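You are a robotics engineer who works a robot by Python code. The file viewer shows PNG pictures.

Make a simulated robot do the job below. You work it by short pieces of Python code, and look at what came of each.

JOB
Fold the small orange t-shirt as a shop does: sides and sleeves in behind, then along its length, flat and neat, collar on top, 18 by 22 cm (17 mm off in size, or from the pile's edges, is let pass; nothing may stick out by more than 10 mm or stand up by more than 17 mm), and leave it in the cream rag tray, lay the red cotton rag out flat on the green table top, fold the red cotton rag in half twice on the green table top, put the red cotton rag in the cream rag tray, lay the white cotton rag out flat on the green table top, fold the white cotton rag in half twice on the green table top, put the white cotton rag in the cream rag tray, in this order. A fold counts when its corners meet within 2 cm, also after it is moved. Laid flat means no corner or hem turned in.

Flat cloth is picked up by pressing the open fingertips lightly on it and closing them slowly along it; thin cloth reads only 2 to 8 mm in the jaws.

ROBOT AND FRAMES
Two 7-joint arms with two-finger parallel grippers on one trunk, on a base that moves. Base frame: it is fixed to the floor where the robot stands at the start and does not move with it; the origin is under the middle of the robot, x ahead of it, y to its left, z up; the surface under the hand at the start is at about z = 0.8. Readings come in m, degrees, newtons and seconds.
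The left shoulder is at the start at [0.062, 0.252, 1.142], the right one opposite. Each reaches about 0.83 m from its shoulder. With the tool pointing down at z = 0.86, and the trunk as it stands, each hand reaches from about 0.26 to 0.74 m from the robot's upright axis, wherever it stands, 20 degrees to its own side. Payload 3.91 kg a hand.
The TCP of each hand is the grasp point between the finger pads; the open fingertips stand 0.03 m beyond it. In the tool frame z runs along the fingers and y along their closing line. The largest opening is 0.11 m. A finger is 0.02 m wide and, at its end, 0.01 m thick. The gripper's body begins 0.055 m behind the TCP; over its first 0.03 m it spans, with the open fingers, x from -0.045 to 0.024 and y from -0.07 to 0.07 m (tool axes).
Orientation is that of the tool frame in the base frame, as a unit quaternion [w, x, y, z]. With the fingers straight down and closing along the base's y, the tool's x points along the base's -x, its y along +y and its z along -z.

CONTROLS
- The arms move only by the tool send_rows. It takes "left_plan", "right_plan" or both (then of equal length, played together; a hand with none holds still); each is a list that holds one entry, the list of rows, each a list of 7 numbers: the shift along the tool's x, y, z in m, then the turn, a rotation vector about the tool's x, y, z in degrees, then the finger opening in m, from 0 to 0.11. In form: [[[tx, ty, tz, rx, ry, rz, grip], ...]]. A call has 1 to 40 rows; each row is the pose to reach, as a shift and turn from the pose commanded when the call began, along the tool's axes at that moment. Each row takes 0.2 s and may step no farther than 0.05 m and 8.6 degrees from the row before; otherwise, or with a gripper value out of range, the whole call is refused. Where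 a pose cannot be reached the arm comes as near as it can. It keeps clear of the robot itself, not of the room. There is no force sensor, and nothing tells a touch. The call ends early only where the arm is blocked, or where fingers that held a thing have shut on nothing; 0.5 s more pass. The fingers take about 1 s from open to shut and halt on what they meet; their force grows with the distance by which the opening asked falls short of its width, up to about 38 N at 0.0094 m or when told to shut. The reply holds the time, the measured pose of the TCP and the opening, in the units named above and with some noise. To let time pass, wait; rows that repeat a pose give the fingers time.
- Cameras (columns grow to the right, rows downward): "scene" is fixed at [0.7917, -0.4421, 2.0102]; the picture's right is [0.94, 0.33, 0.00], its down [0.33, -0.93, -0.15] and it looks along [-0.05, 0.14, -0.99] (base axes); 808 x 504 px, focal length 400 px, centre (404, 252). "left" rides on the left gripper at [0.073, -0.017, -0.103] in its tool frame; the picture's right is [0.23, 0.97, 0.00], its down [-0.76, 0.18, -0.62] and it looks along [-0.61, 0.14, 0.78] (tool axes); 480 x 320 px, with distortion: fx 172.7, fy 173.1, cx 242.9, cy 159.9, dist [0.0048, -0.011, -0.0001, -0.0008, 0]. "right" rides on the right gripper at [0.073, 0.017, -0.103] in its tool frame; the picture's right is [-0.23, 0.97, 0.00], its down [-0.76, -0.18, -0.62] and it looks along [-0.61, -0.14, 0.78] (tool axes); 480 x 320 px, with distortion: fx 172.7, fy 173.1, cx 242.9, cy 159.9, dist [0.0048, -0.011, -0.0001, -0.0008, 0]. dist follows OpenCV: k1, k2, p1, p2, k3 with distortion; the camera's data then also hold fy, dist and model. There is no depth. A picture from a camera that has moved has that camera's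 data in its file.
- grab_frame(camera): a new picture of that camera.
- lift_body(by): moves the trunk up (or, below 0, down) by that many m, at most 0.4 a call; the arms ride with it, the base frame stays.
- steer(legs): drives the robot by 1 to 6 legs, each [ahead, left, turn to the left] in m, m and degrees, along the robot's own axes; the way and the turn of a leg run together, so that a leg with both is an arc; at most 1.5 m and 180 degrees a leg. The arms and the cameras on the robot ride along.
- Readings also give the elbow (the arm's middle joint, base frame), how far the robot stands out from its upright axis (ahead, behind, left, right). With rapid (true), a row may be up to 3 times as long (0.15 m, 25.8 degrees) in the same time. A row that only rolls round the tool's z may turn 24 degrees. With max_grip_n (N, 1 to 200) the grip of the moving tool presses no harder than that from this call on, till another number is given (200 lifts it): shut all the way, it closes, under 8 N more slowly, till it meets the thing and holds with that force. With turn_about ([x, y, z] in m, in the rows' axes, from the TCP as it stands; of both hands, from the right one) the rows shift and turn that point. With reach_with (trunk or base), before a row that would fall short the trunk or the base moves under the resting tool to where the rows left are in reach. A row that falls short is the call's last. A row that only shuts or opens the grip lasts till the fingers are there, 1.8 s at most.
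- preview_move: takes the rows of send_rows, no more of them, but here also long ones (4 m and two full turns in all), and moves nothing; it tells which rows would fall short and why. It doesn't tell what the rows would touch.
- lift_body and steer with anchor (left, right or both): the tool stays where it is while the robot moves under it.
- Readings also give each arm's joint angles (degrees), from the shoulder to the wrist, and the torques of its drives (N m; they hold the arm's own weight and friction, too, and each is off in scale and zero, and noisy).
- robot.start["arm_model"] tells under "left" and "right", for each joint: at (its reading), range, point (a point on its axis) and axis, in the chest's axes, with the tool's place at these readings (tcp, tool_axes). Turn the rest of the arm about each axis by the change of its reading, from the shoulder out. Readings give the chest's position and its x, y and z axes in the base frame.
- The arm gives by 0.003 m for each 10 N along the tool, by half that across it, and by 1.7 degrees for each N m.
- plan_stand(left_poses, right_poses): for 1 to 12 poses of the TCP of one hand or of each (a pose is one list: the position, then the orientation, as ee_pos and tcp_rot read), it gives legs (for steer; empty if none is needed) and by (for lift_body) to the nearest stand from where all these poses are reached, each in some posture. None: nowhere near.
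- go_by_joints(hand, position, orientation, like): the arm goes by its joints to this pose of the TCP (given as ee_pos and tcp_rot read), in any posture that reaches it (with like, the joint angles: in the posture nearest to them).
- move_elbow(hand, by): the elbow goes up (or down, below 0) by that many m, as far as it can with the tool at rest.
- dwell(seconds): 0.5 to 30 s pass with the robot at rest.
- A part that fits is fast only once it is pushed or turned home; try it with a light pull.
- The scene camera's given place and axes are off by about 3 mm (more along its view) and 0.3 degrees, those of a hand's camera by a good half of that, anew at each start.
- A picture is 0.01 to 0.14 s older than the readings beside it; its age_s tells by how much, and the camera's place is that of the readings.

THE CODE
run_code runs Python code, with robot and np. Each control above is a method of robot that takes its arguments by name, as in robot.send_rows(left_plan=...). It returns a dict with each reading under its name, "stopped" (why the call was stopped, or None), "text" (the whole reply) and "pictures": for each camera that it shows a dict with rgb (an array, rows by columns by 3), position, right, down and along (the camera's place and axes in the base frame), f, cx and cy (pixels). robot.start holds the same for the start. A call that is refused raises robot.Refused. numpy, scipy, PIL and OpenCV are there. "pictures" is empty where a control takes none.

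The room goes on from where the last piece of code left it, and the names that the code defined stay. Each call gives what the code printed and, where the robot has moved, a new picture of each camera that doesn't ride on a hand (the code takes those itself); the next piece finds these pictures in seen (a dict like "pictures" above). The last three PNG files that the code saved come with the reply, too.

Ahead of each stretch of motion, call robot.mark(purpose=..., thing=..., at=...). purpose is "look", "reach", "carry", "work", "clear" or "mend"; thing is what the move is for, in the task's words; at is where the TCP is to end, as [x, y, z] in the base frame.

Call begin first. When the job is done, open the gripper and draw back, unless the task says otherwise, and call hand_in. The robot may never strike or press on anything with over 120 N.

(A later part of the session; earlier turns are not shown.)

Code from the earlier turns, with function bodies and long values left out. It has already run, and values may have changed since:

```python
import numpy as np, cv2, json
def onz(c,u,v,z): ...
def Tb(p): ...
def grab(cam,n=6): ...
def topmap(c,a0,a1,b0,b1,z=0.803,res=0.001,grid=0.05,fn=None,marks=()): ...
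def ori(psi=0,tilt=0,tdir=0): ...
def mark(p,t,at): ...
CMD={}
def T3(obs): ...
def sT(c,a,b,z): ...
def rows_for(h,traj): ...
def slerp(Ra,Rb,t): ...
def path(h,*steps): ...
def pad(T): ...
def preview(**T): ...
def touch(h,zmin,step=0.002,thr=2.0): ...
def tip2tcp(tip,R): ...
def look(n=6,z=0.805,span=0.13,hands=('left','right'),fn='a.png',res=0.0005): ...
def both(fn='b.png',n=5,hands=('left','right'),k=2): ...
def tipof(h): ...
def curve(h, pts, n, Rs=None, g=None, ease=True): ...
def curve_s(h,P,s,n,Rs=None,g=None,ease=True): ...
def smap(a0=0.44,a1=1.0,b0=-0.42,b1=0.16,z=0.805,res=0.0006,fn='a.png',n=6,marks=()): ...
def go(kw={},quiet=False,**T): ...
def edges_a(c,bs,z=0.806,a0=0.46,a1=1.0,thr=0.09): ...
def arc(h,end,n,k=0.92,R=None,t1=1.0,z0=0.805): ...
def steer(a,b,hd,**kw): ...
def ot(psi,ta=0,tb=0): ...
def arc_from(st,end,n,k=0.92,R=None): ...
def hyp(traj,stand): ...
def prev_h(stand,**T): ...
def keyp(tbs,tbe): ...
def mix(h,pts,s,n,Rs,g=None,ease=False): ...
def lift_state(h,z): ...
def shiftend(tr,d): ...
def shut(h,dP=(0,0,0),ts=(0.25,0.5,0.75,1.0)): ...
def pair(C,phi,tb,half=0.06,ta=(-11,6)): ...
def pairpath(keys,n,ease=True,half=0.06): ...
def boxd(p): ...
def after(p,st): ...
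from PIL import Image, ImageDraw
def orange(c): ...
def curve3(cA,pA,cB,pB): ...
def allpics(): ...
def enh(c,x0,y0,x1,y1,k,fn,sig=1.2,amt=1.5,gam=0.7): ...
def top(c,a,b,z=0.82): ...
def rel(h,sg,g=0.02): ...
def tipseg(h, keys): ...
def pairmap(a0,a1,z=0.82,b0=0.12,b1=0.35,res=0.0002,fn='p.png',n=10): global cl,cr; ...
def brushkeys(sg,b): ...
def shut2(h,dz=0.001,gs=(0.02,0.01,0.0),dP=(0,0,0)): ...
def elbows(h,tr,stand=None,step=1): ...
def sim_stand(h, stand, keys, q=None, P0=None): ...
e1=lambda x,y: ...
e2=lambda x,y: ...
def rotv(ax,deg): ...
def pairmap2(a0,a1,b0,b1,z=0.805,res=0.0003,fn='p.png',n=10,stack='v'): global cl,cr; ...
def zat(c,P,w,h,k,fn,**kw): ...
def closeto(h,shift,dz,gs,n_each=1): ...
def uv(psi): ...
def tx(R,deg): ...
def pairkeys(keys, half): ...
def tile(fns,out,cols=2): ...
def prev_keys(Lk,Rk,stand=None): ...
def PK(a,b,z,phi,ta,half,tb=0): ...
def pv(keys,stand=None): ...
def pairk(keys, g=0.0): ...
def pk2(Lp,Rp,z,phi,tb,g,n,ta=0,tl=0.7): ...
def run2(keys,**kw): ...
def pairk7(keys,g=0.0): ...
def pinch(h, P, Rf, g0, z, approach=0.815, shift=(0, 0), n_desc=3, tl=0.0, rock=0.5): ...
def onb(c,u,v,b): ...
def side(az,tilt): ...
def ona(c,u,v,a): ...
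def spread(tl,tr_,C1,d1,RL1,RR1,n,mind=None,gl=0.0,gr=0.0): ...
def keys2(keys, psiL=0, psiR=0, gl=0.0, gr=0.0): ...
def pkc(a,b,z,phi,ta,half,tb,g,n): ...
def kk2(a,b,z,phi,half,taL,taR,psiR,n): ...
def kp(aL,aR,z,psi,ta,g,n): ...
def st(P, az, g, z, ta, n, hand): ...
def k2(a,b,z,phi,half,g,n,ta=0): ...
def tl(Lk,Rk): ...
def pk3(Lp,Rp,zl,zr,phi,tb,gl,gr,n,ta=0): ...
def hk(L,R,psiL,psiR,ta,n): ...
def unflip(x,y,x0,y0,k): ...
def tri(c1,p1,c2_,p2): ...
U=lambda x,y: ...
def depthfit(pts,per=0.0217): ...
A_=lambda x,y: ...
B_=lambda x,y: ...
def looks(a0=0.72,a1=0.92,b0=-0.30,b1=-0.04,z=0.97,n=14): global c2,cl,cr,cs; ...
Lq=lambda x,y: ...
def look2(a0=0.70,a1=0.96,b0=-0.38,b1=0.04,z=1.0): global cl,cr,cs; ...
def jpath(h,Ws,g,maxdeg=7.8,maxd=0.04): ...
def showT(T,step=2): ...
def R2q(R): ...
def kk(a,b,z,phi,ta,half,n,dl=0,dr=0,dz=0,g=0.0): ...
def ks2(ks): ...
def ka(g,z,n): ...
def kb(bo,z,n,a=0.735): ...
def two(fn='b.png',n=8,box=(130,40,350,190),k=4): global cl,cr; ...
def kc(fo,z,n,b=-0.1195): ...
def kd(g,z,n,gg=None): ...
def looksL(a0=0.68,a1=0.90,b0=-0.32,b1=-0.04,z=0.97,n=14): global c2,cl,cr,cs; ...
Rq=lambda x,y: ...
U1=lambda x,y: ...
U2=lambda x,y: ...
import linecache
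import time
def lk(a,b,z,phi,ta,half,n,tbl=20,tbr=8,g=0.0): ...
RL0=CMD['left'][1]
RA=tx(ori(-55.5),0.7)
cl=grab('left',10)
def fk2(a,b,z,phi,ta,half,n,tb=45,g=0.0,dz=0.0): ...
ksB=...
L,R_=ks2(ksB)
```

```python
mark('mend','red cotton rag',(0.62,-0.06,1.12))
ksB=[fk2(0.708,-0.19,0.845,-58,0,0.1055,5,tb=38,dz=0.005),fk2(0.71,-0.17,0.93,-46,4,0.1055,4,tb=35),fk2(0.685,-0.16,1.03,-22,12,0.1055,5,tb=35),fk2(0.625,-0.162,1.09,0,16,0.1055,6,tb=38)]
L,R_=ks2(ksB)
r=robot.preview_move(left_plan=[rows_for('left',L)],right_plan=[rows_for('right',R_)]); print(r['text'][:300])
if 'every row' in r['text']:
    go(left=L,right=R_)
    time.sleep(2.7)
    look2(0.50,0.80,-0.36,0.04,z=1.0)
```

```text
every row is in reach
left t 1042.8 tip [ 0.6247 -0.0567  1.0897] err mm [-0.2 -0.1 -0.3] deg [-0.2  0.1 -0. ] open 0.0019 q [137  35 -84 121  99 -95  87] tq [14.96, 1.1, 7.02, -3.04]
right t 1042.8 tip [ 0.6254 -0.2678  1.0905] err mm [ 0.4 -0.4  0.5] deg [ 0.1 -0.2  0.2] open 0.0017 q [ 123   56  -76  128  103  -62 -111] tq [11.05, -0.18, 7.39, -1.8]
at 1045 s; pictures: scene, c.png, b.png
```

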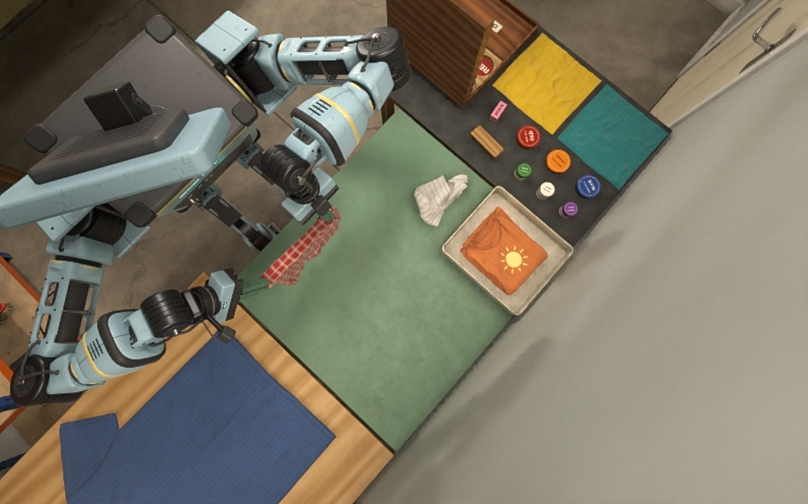

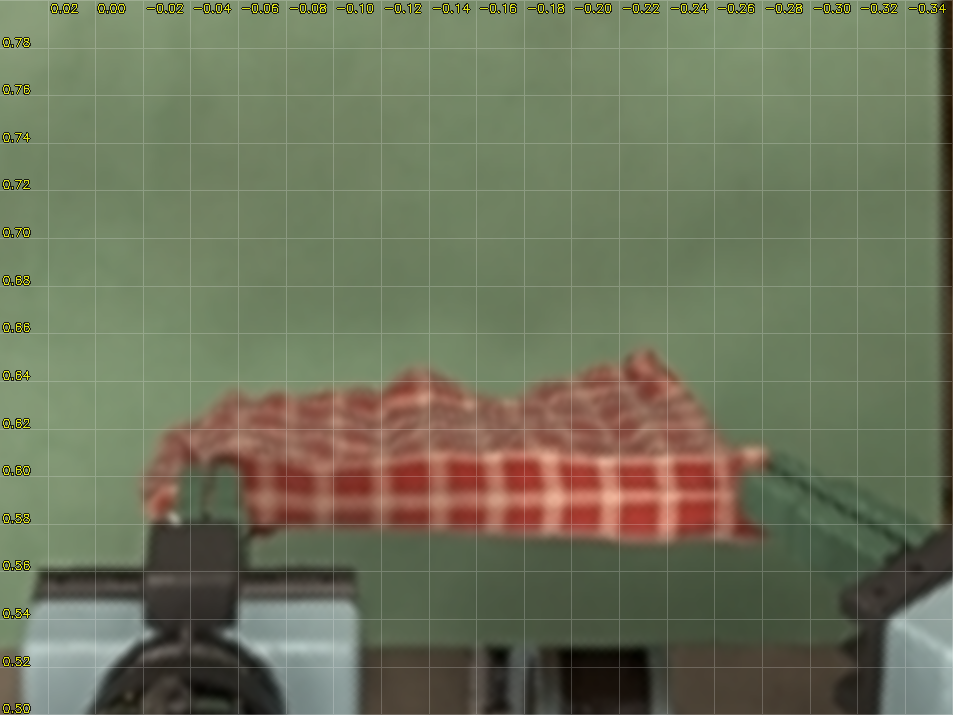

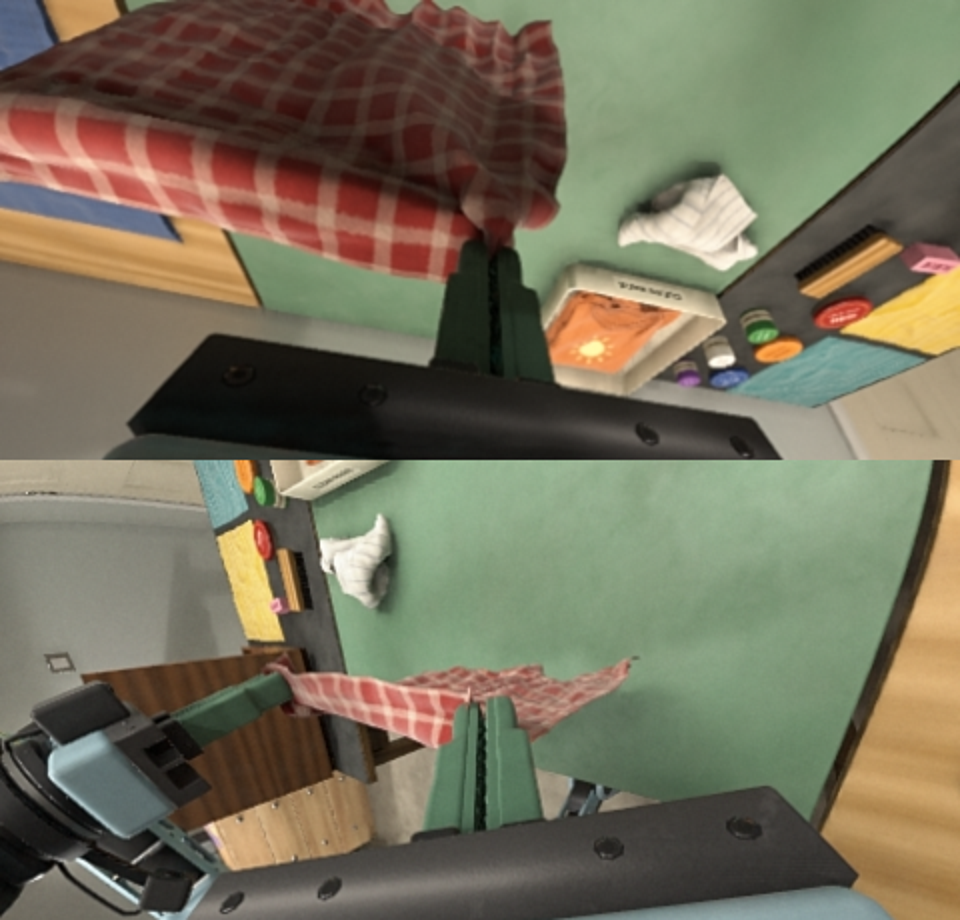

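```python
ks=[k for k in linecache.cache if k.startswith('code')]
ks.sort(key=lambda k:int(''.join(c for c in k if c.isdigit()) or 0))
print(len(ks),ks[0],ks[-1])
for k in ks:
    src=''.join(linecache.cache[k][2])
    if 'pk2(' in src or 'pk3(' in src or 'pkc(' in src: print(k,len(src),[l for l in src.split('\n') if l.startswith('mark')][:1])
```

```text
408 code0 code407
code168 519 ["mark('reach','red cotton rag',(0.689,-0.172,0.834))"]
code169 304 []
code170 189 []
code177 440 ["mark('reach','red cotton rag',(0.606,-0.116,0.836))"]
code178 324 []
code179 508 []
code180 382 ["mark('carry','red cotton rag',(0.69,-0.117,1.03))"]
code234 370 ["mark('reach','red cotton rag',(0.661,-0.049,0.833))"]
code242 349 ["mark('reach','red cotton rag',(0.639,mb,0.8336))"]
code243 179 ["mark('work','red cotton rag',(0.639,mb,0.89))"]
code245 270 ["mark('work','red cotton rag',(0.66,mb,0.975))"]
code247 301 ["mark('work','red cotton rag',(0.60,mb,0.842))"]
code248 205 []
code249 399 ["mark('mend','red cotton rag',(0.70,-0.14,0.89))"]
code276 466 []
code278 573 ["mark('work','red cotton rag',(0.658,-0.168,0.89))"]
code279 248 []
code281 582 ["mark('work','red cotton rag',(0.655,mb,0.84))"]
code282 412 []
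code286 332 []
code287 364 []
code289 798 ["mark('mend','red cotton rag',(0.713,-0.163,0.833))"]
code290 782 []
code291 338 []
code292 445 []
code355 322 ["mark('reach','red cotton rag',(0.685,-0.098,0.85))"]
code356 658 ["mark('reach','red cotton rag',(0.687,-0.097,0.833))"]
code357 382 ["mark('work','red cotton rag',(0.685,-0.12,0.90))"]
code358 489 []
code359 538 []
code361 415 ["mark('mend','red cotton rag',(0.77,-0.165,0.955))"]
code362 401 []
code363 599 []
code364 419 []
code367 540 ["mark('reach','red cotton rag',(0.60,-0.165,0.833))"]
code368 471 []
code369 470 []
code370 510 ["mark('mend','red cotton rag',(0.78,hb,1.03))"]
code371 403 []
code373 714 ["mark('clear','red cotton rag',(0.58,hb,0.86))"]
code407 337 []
at 1045 s; pictures: none, as the robot has not moved
```

```python
hb=-0.19; hh=0.106
ksC=[fk2(0.74,-0.18,1.092,0,24,hh,4,tb=38),fk2(0.825,hb,1.085,0,30,hh,5,tb=38),fk2(0.83,hb,1.062,0,28,hh,3,tb=38),fk2(0.795,hb,1.04,0,25,hh,2,tb=38),fk2(0.755,hb,1.02,0,22,hh,2,tb=38),fk2(0.715,hb,0.995,0,20,hh,2,tb=38),fk2(0.68,hb,0.965,0,20,hh,2,tb=38)]
L,R_=ks2(ksC)
r=robot.preview_move(left_plan=[rows_for('left',L)],right_plan=[rows_for('right',R_)]); print(r['text'][:300])
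if 'every row' in r['text']:
    mark('work','red cotton rag',(0.67,-0.084,0.993))
    go(left=L,right=R_)
    cs=smap(0.60,0.86,-0.36,-0.01,z=0.803,res=0.0003,fn='a.png',n=14)
    cl=grab('left',10); cr=grab('right',14)
    Image.fromarray(np.vstack([cl['rgb'][:190],cr['rgb'][:190]])).resize((1200,950),Image.BICUBIC).save('b.png')
```

```text
every row is in reach
left t 1049.2 tip [ 0.6799 -0.0846  0.965 ] err mm [-0.2 -0.6 -0.1] deg [-0.  -0.2  0.1] open 0.0019 q [124  30 -95 118  76 -85  89] tq [16.97, 2.17, 7.44, -0.74]
right t 1049.2 tip [ 0.6797 -0.296   0.9659] err mm [-0.4  0.   0.9] deg [-0.1 -0.1 -0.1] open 0.0017 q [ 107   59  -84  123   88  -49 -125] tq [11.25, 1.99, 7.67, -0.67]
at 1050 s; pictures: scene, a.png, b.png
```

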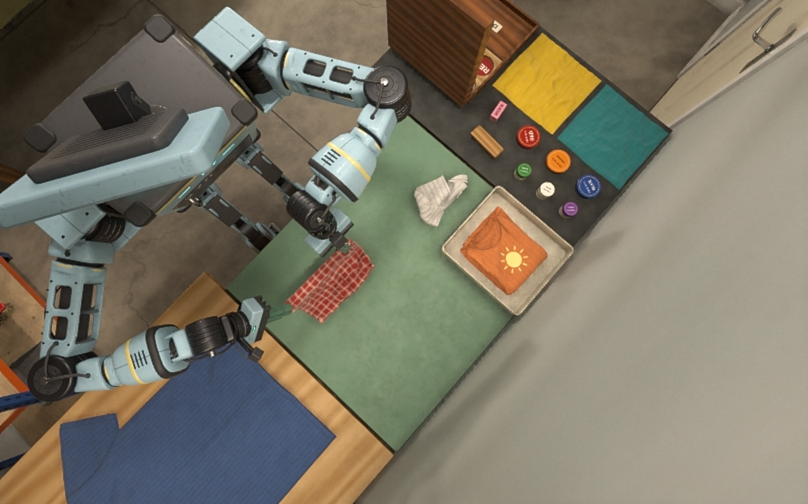

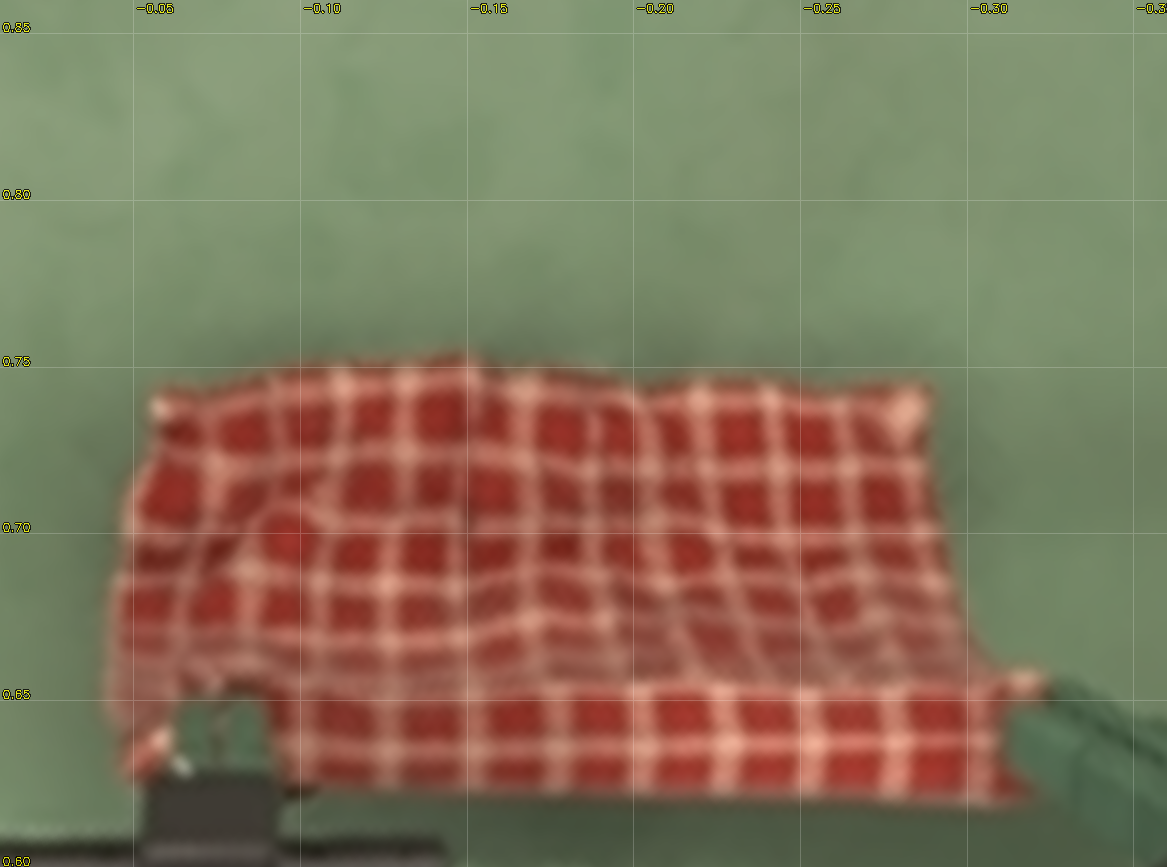

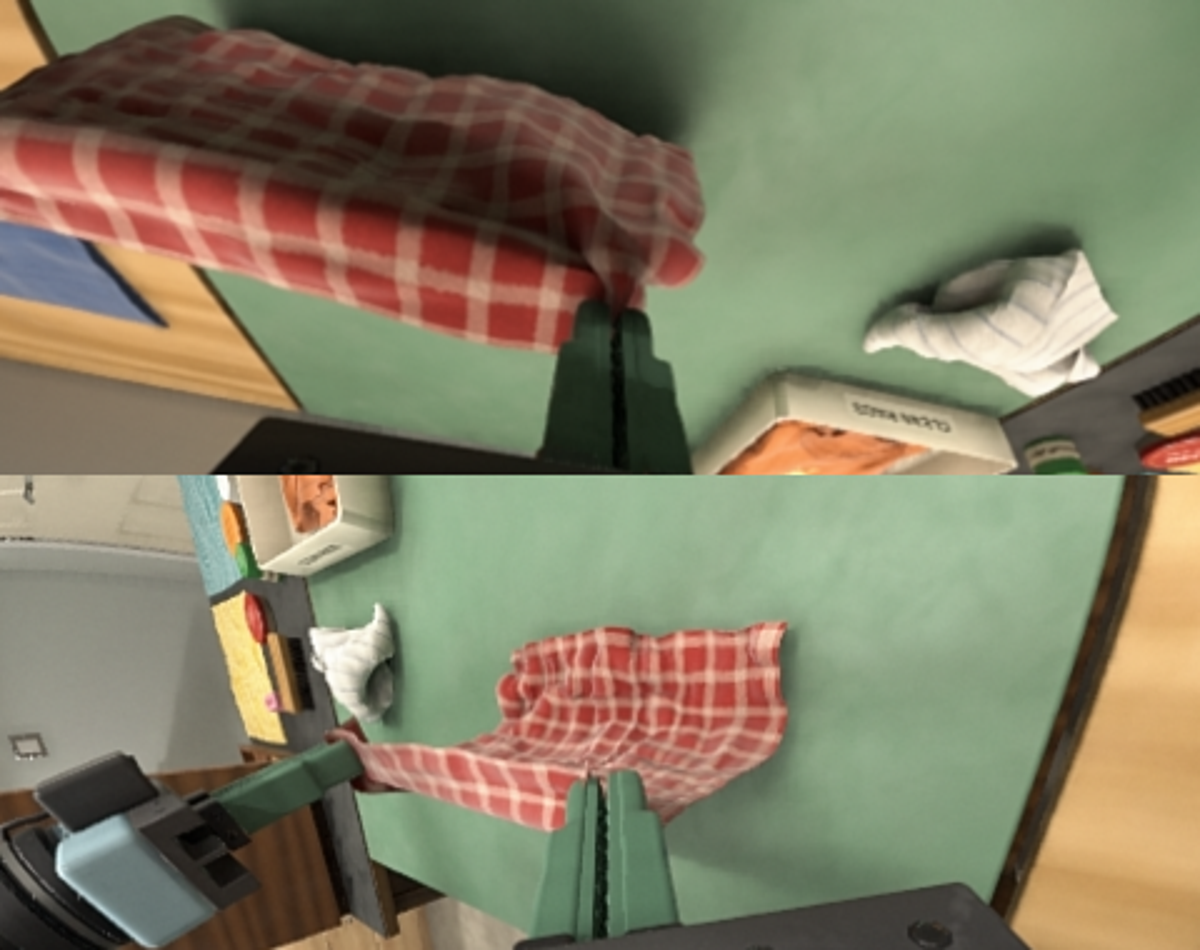

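```python
cr=grab('right',40); cs=grab('scene',30)
enh(cr,190,45,325,125,9,'b.png',amt=0.9,gam=0.8)
topmap(cs,0.67,0.77,-0.31,-0.03,z=0.806,res=0.0002,grid=0.01,fn='a.png')
topmap(cr,0.67,0.77,-0.31,-0.03,z=0.806,res=0.0002,grid=0.01,fn='c.png')
print(Tb(cr['position']))
```

```text
[ 0.7165 -0.3911  1.0791]
at 1050 s; pictures: b.png, a.png, c.png
```

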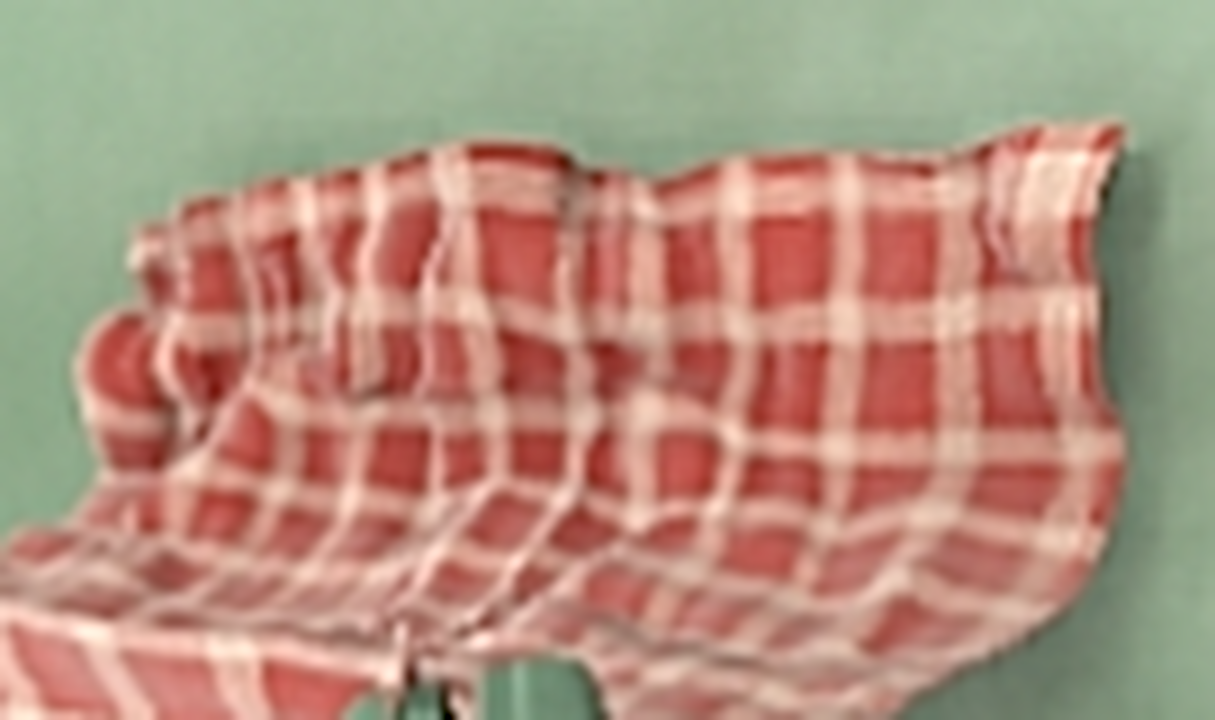

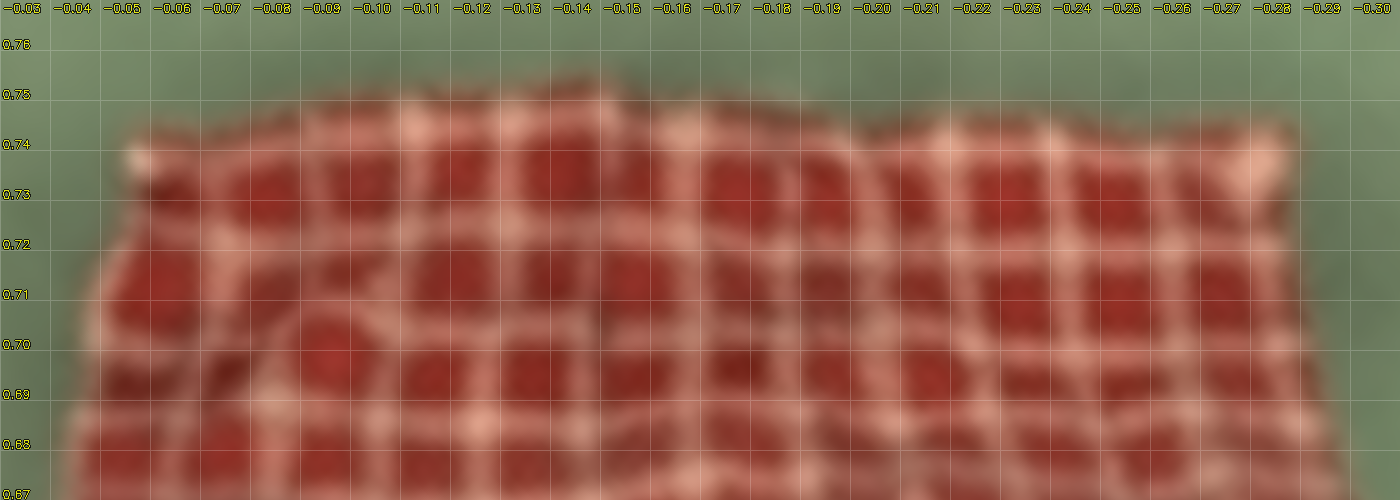

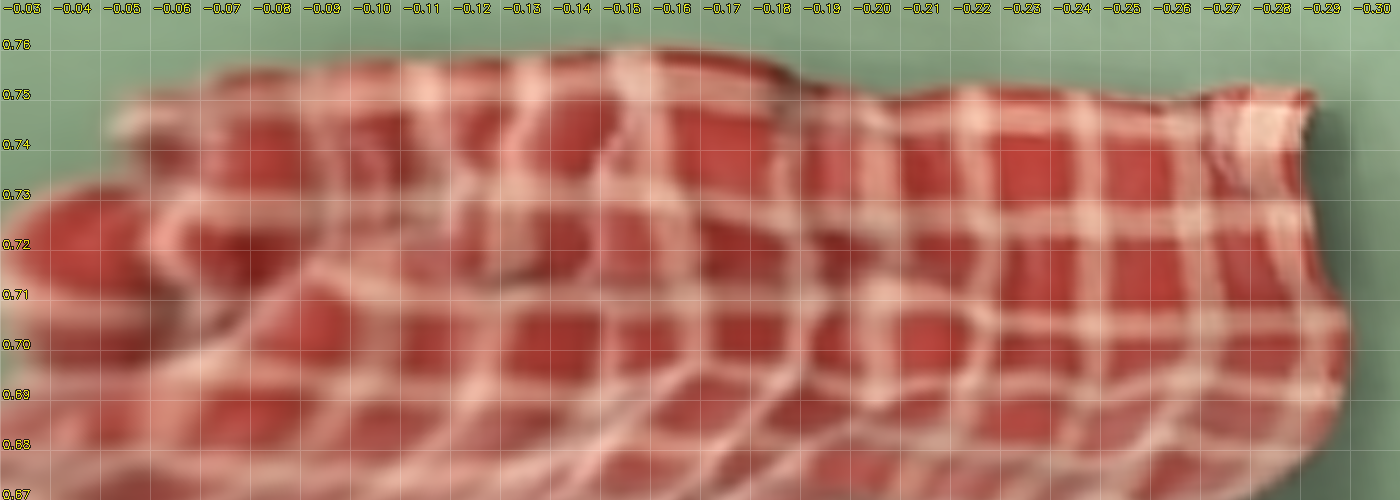

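```python
hb=-0.187
ksD=[fk2(0.661,-0.188,0.937,0,20,hh,2,tb=38),fk2(0.659,hb,0.917,0,18,hh,2,tb=38),fk2(0.685,hb,0.892,0,12,hh,2,tb=38),fk2(0.709,hb,0.862,0,6,hh,2,tb=38),fk2(0.718,hb,0.847,0,3,hh,2,tb=38)]
L,R_=ks2(ksD)
r=robot.preview_move(left_plan=[rows_for('left',L)],right_plan=[rows_for('right',R_)]); print(r['text'][:300])
if 'every row' in r['text']:
    mark('work','red cotton rag',(0.718,-0.081,0.877))
    go(left=L,right=R_)
    cs=smap(0.58,0.80,-0.36,-0.01,z=0.805,res=0.0003,fn='a.png',n=14)
    cl=grab('left',10); cr=grab('right',14)
    Image.fromarray(np.vstack([cl['rgb'][:190],cr['rgb'][:190]])).resize((1200,950),Image.BICUBIC).save('b.png')
```

```text
every row is in reach
left t 1052.5 tip [ 0.7186 -0.0817  0.8465] err mm [ 0.7 -0.6 -0.5] deg [-0.1  0.  -0.1] open 0.0019 q [112  25 -98  94  83 -79  70] tq [19.59, 1.99, 7.58, 0.66]
right t 1052.5 tip [ 0.7185 -0.2927  0.8469] err mm [ 0.6  0.2 -0.1] deg [0.1 0.2 0.1] open 0.0017 q [  98   48  -87   98  104  -52 -141] tq [13.3, 3.26, 7.77, 0.65]
at 1053 s; pictures: scene, a.png, b.png
```

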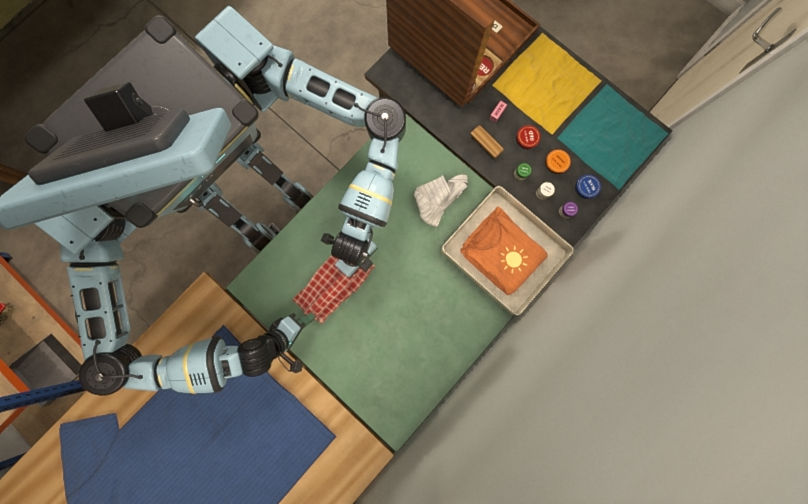

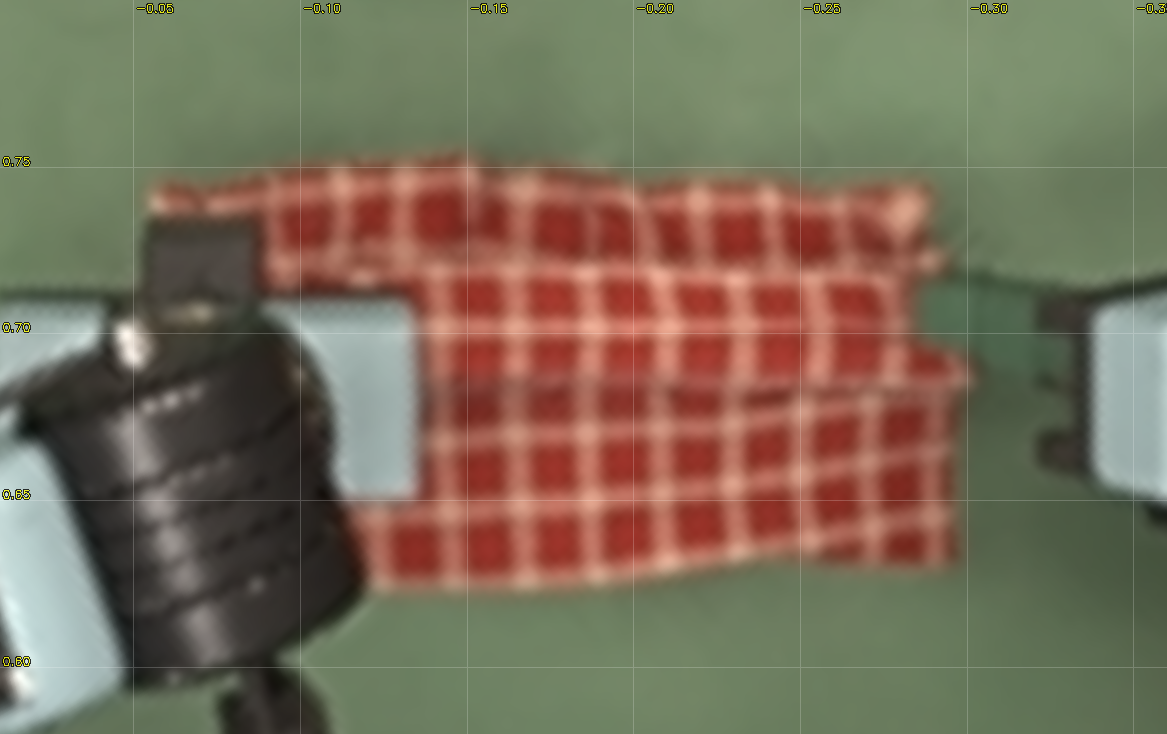

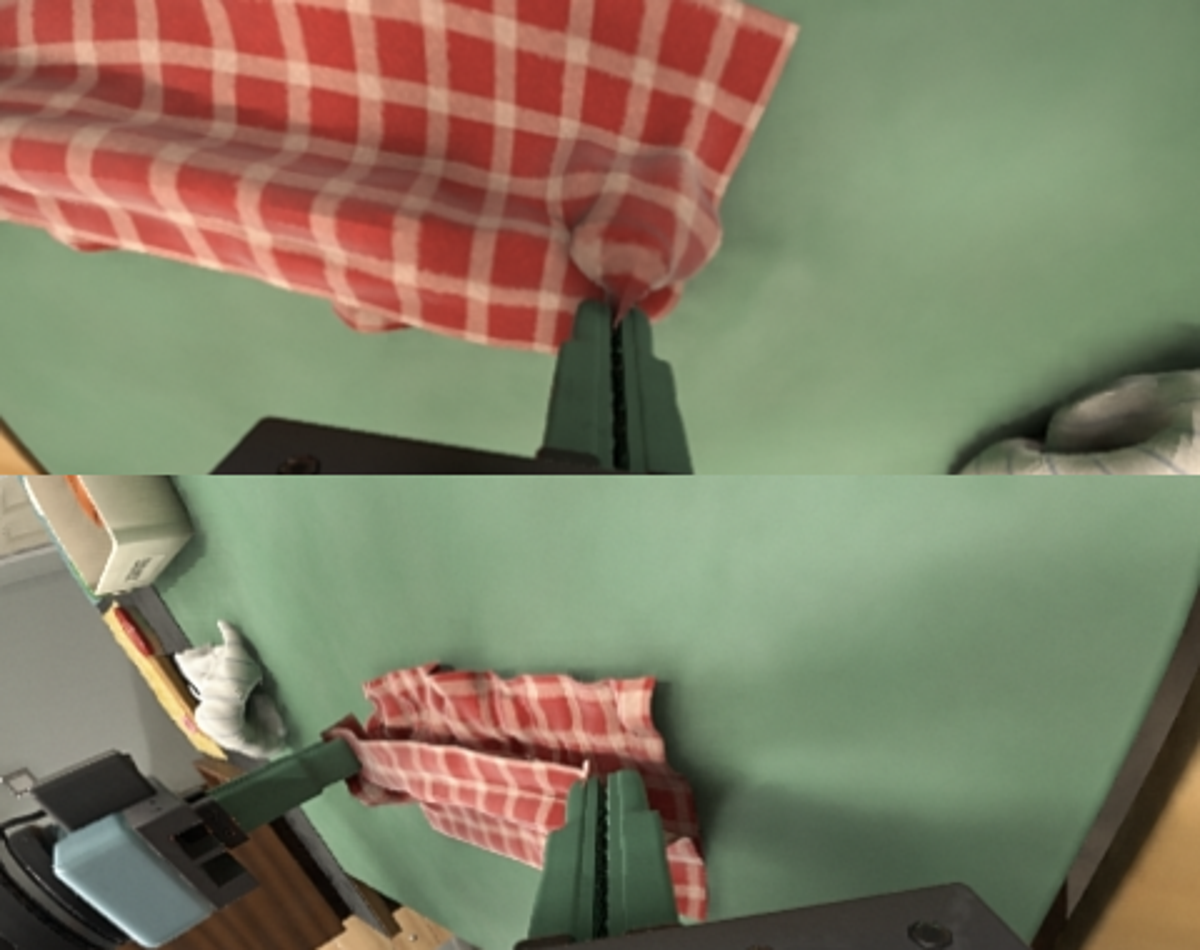

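```python
def fk3(pl,pr,n,ta=0,tb=38,gl=0.0,gr=0.0,phi=0):
    l,r=fk2(0,0,0,phi,ta,0,n,tb=tb)
    return (np.array(pl,float),l[1],gl,n),(np.array(pr,float),r[1],gr,n)
mark('work','red cotton rag',(0.739,-0.099,0.833))
ks=[fk3((0.731,-0.089,0.832),(0.731,-0.282,0.834),2,ta=2),fk3((0.739,-0.098,0.818),(0.7385,-0.272,0.822),2),fk3((0.739,-0.099,0.8028),(0.738,-0.272,0.8092),3),fk3((0.739,-0.099,0.8028),(0.738,-0.272,0.8092),1)]
run2(ks)
cr=grab('right',14); cl=grab('left',10)
enh(cr,130,60,310,180,6,'b.png',amt=0.8,gam=0.8)
enh(cl,60,0,360,170,4,'a.png',amt=0.6,gam=0.8)
```

```text
left t 1054.3 tip [ 0.739  -0.0986  0.8047] err mm [-0.2  0.4  1.9] deg [-0.  -0.4  0.3] open 0.0019 q [ 108   19 -100   82   84  -76   65] tq [18.21, 0.06, 6.2, 1.43]
right t 1054.3 tip [ 0.7386 -0.2722  0.8119] err mm [ 0.5 -0.2  2.7] deg [ 0.1 -0.2 -0. ] open 0.0017 q [  95   40  -87   88  105  -53 -145] tq [12.15, 1.53, 6.49, -0.03]
at 1054 s; pictures: scene, b.png, a.png
```

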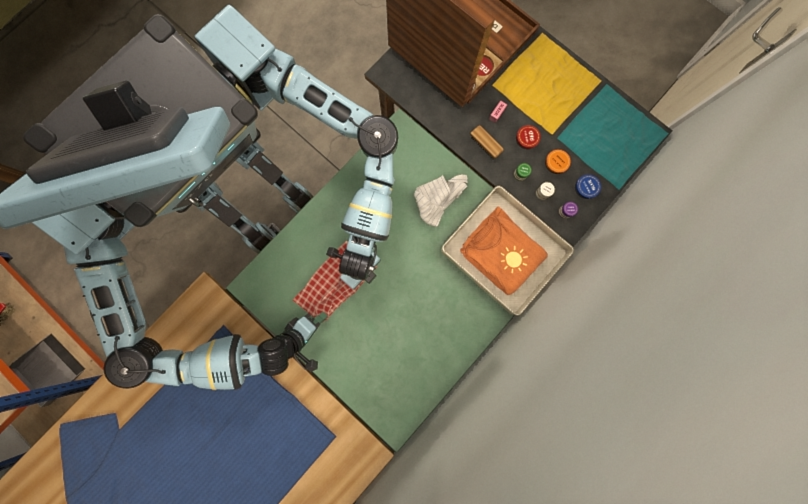

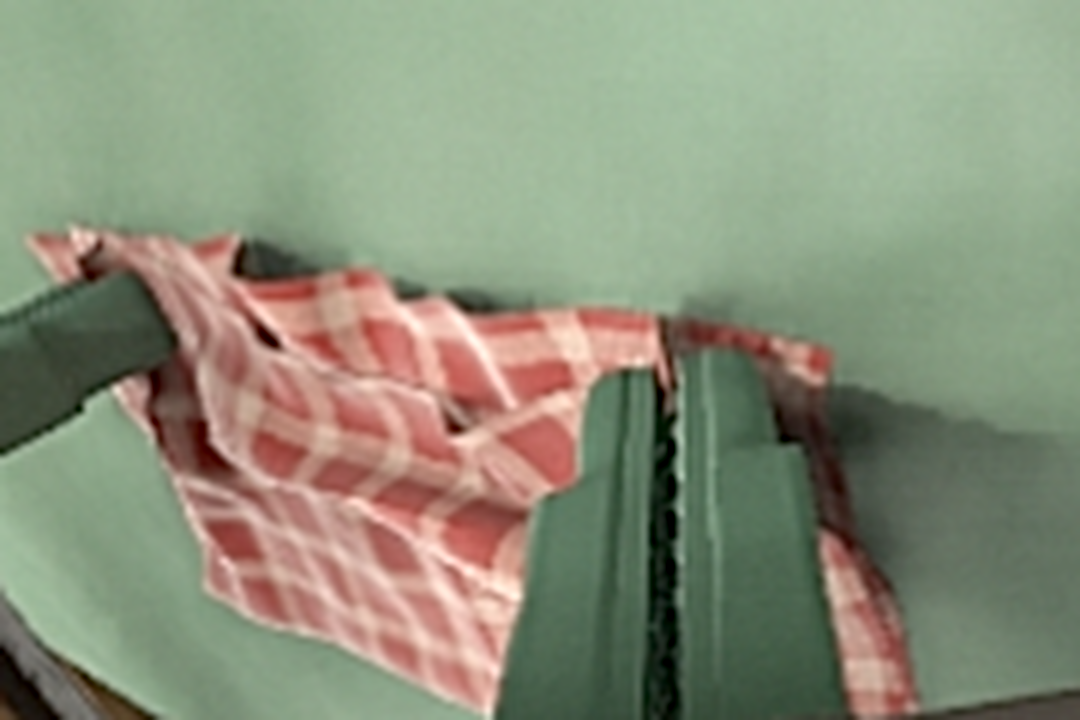

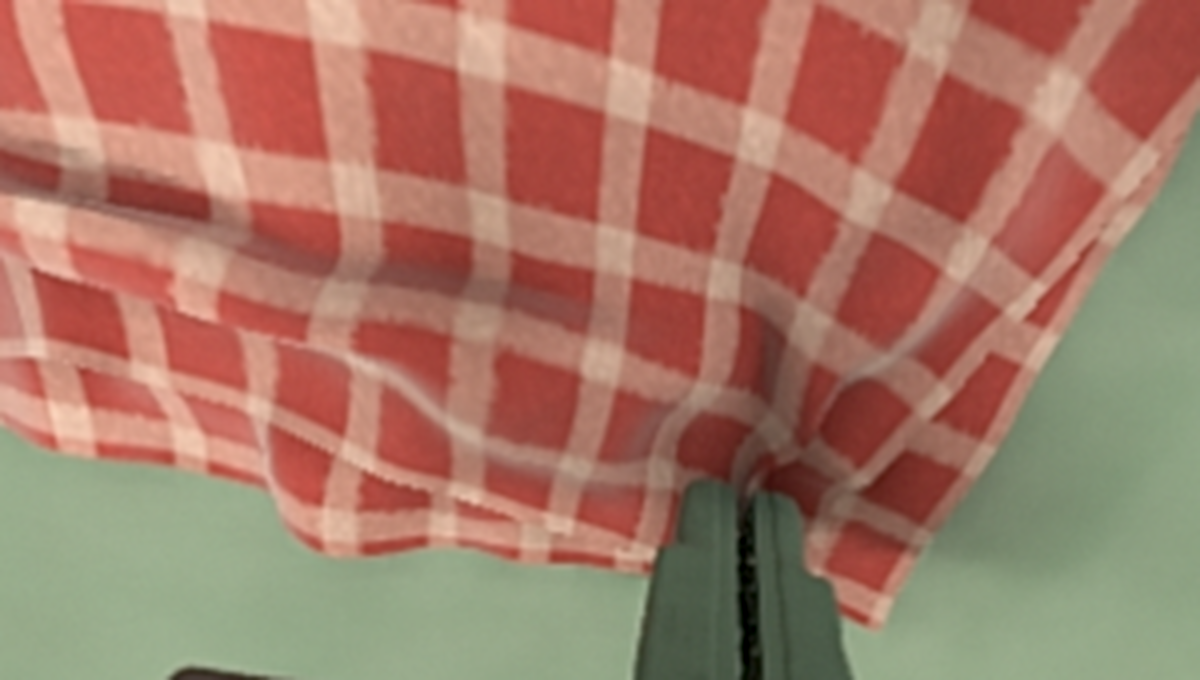

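```python
mark('work','red cotton rag',(0.739,-0.08,0.833))
ks=[fk3((0.739,-0.096,0.8026),(0.738,-0.275,0.8104),1),fk3((0.739,-0.080,0.8026),(0.738,-0.291,0.8106),6),fk3((0.739,-0.080,0.8026),(0.738,-0.291,0.8106),1)]
run2(ks)
cr=grab('right',14); cl=grab('left',10)
enh(cr,130,60,310,180,6,'b.png',amt=0.8,gam=0.8)
enh(cl,60,0,360,170,4,'a.png',amt=0.6,gam=0.8)
cs=smap(0.58,0.80,-0.36,-0.01,z=0.805,res=0.0003,fn='c.png',n=14)
```

```text
left t 1056.0 tip [ 0.739  -0.0815  0.8048] err mm [-0.2 -1.3  2.2] deg [-0.3 -0.3  0. ] open 0.0019 q [108  21 -99  84  84 -76  64] tq [18.19, 2.44, 5.86, 0.55]
right t 1056.0 tip [ 0.7382 -0.2905  0.812 ] err mm [0.  0.4 1.4] deg [ 0.2 -0.3 -0.1] open 0.0017 q [  95   42  -87   88  107  -53 -147] tq [12.33, 3.86, 6.57, 0.33]
at 1056 s; pictures: scene, b.png, a.png, c.png
```

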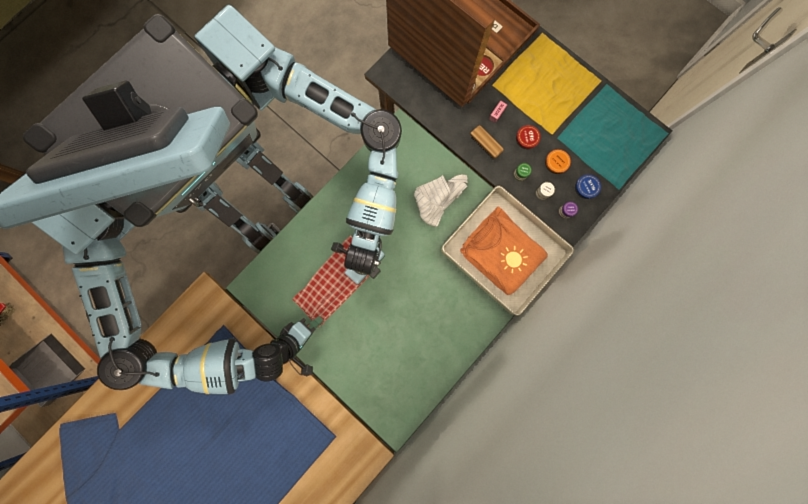

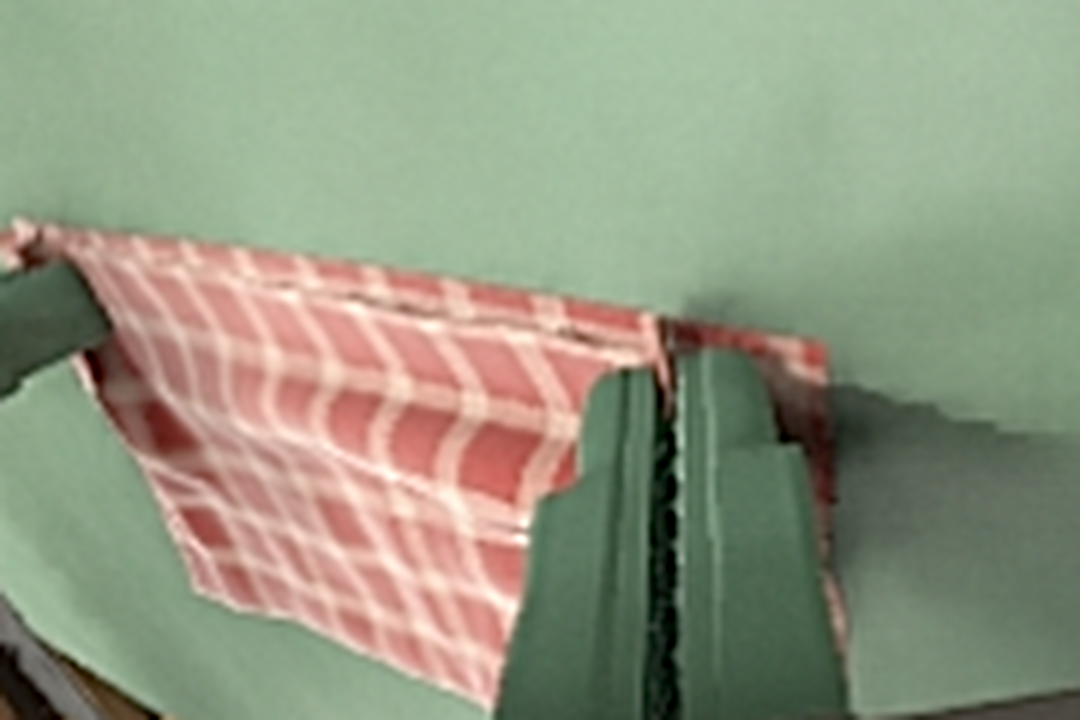

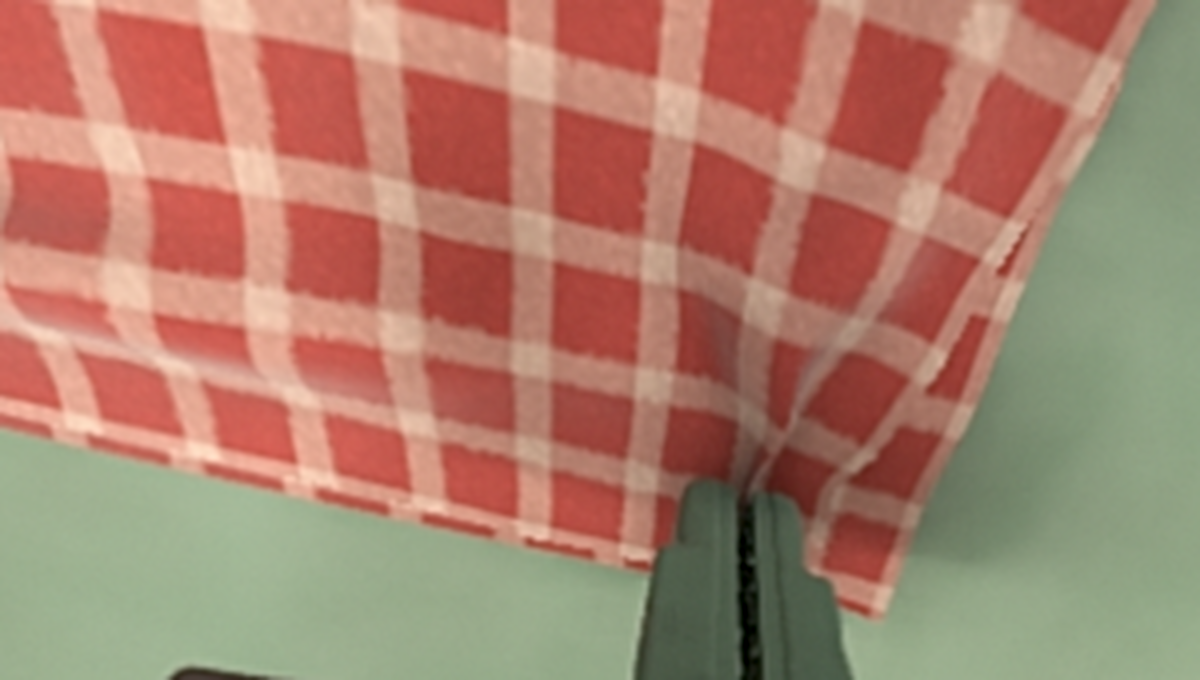

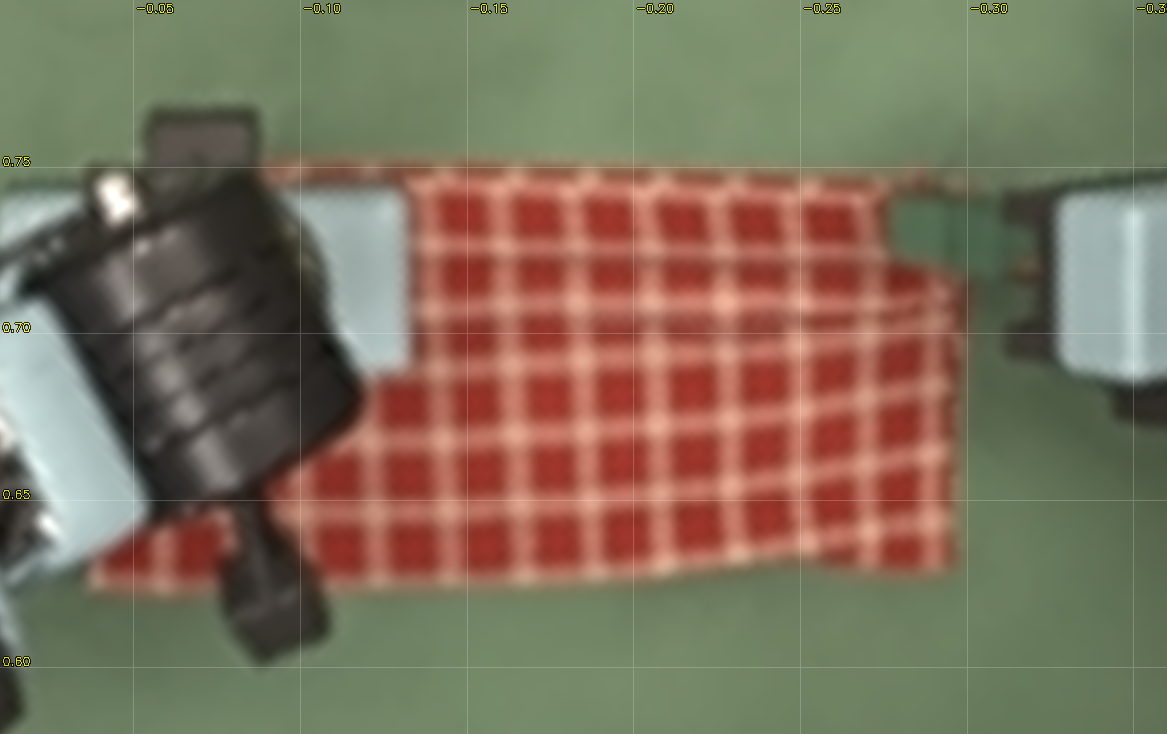

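```python
def px(x,y,x0,y0,k): return (x0+(x+.5)/k-.5,y0+(y+.5)/k-.5)
for z in(0.803,0.808,0.813): print(z,'C',Tb(onz(cr,*px(828,345,130,60,6),z)).round(4),'lowhem',Tb(onz(cr,*px(560,298,130,60,6),z)).round(4),'tophem',Tb(onz(cr,*px(550,338,130,60,6),z)).round(4))
for z in(0.803,0.808): print(z,'B',Tb(onz(cl,*px(882,617,60,0,4),z)).round(4),'Aedge',Tb(onz(cl,*px(822,555,60,0,4),z)).round(4),'lowhem',Tb(onz(cl,*px(600,563,60,0,4),z)).round(4),'tophem',Tb(onz(cl,*px(600,552,60,0,4),z)).round(4))
cr=grab('right',30); cl=grab('left',20)
topmap(cr,0.70,0.77,-0.33,-0.05,z=0.805,res=0.0002,grid=0.01,fn='r2.png')
topmap(cl,0.70,0.77,-0.31,-0.03,z=0.805,res=0.0002,grid=0.01,fn='l2.png')
tile(['l2.png','r2.png'],'a.png',cols=1)
```

```text
0.803 C [ 0.7502 -0.3124  0.803 ] lowhem [ 0.7531 -0.2635  0.803 ] tophem [ 0.7457 -0.258   0.803 ]
0.808 C [ 0.7531 -0.3159  0.808 ] lowhem [ 0.7559 -0.2694  0.808 ] tophem [ 0.7488 -0.2642  0.808 ]
0.813 C [ 0.7561 -0.3195  0.813 ] lowhem [ 0.7587 -0.2753  0.813 ] tophem [ 0.752  -0.2704  0.813 ]
0.803 B [ 0.7545 -0.0412  0.803 ] Aedge [ 0.7414 -0.0606  0.803 ] lowhem [ 0.7557 -0.1094  0.803 ] tophem [ 0.7528 -0.1098  0.803 ]
0.808 B [ 0.7512 -0.0433  0.808 ] Aedge [ 0.7386 -0.062   0.808 ] lowhem [ 0.7523 -0.109   0.808 ] tophem [ 0.7495 -0.1093  0.808 ]
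at 1056 s; pictures: a.png
```

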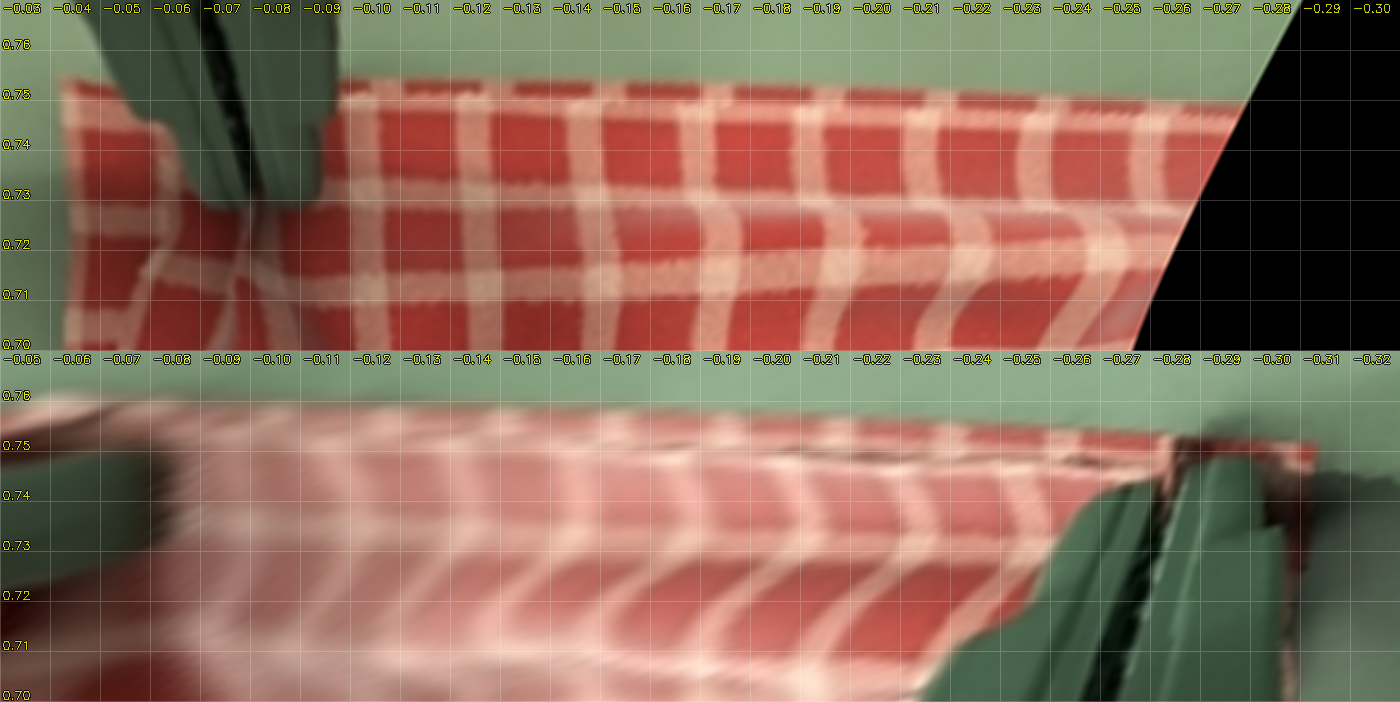

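```python
mark('work','red cotton rag',(0.742,-0.091,0.833))
bl=-0.0905; br=-0.3012; al=0.742; ar=0.7415
ks=[fk3((0.737,-0.081,0.818),(0.736,-0.291,0.826),2),fk3((0.738,bl-0.001,0.820),(0.737,br-0.001,0.828),2),fk3((al+0.001,bl,0.812),(ar+0.001,br,0.820),2),fk3((al,bl,0.8035),(ar,br,0.8145),2)]
run2(ks,quiet=True)
cl=grab('left',14); cr=grab('right',14)
topmap(cr,0.70,0.77,-0.33,-0.05,z=0.805,res=0.0002,grid=0.01,fn='r2.png')
topmap(cl,0.70,0.77,-0.31,-0.03,z=0.805,res=0.0002,grid=0.01,fn='l2.png')
tile(['l2.png','r2.png'],'a.png',cols=1)
enh(cr,130,60,310,180,6,'b.png',amt=0.8,gam=0.8)
```

```text
at 1058 s; pictures: scene, a.png, b.png
```

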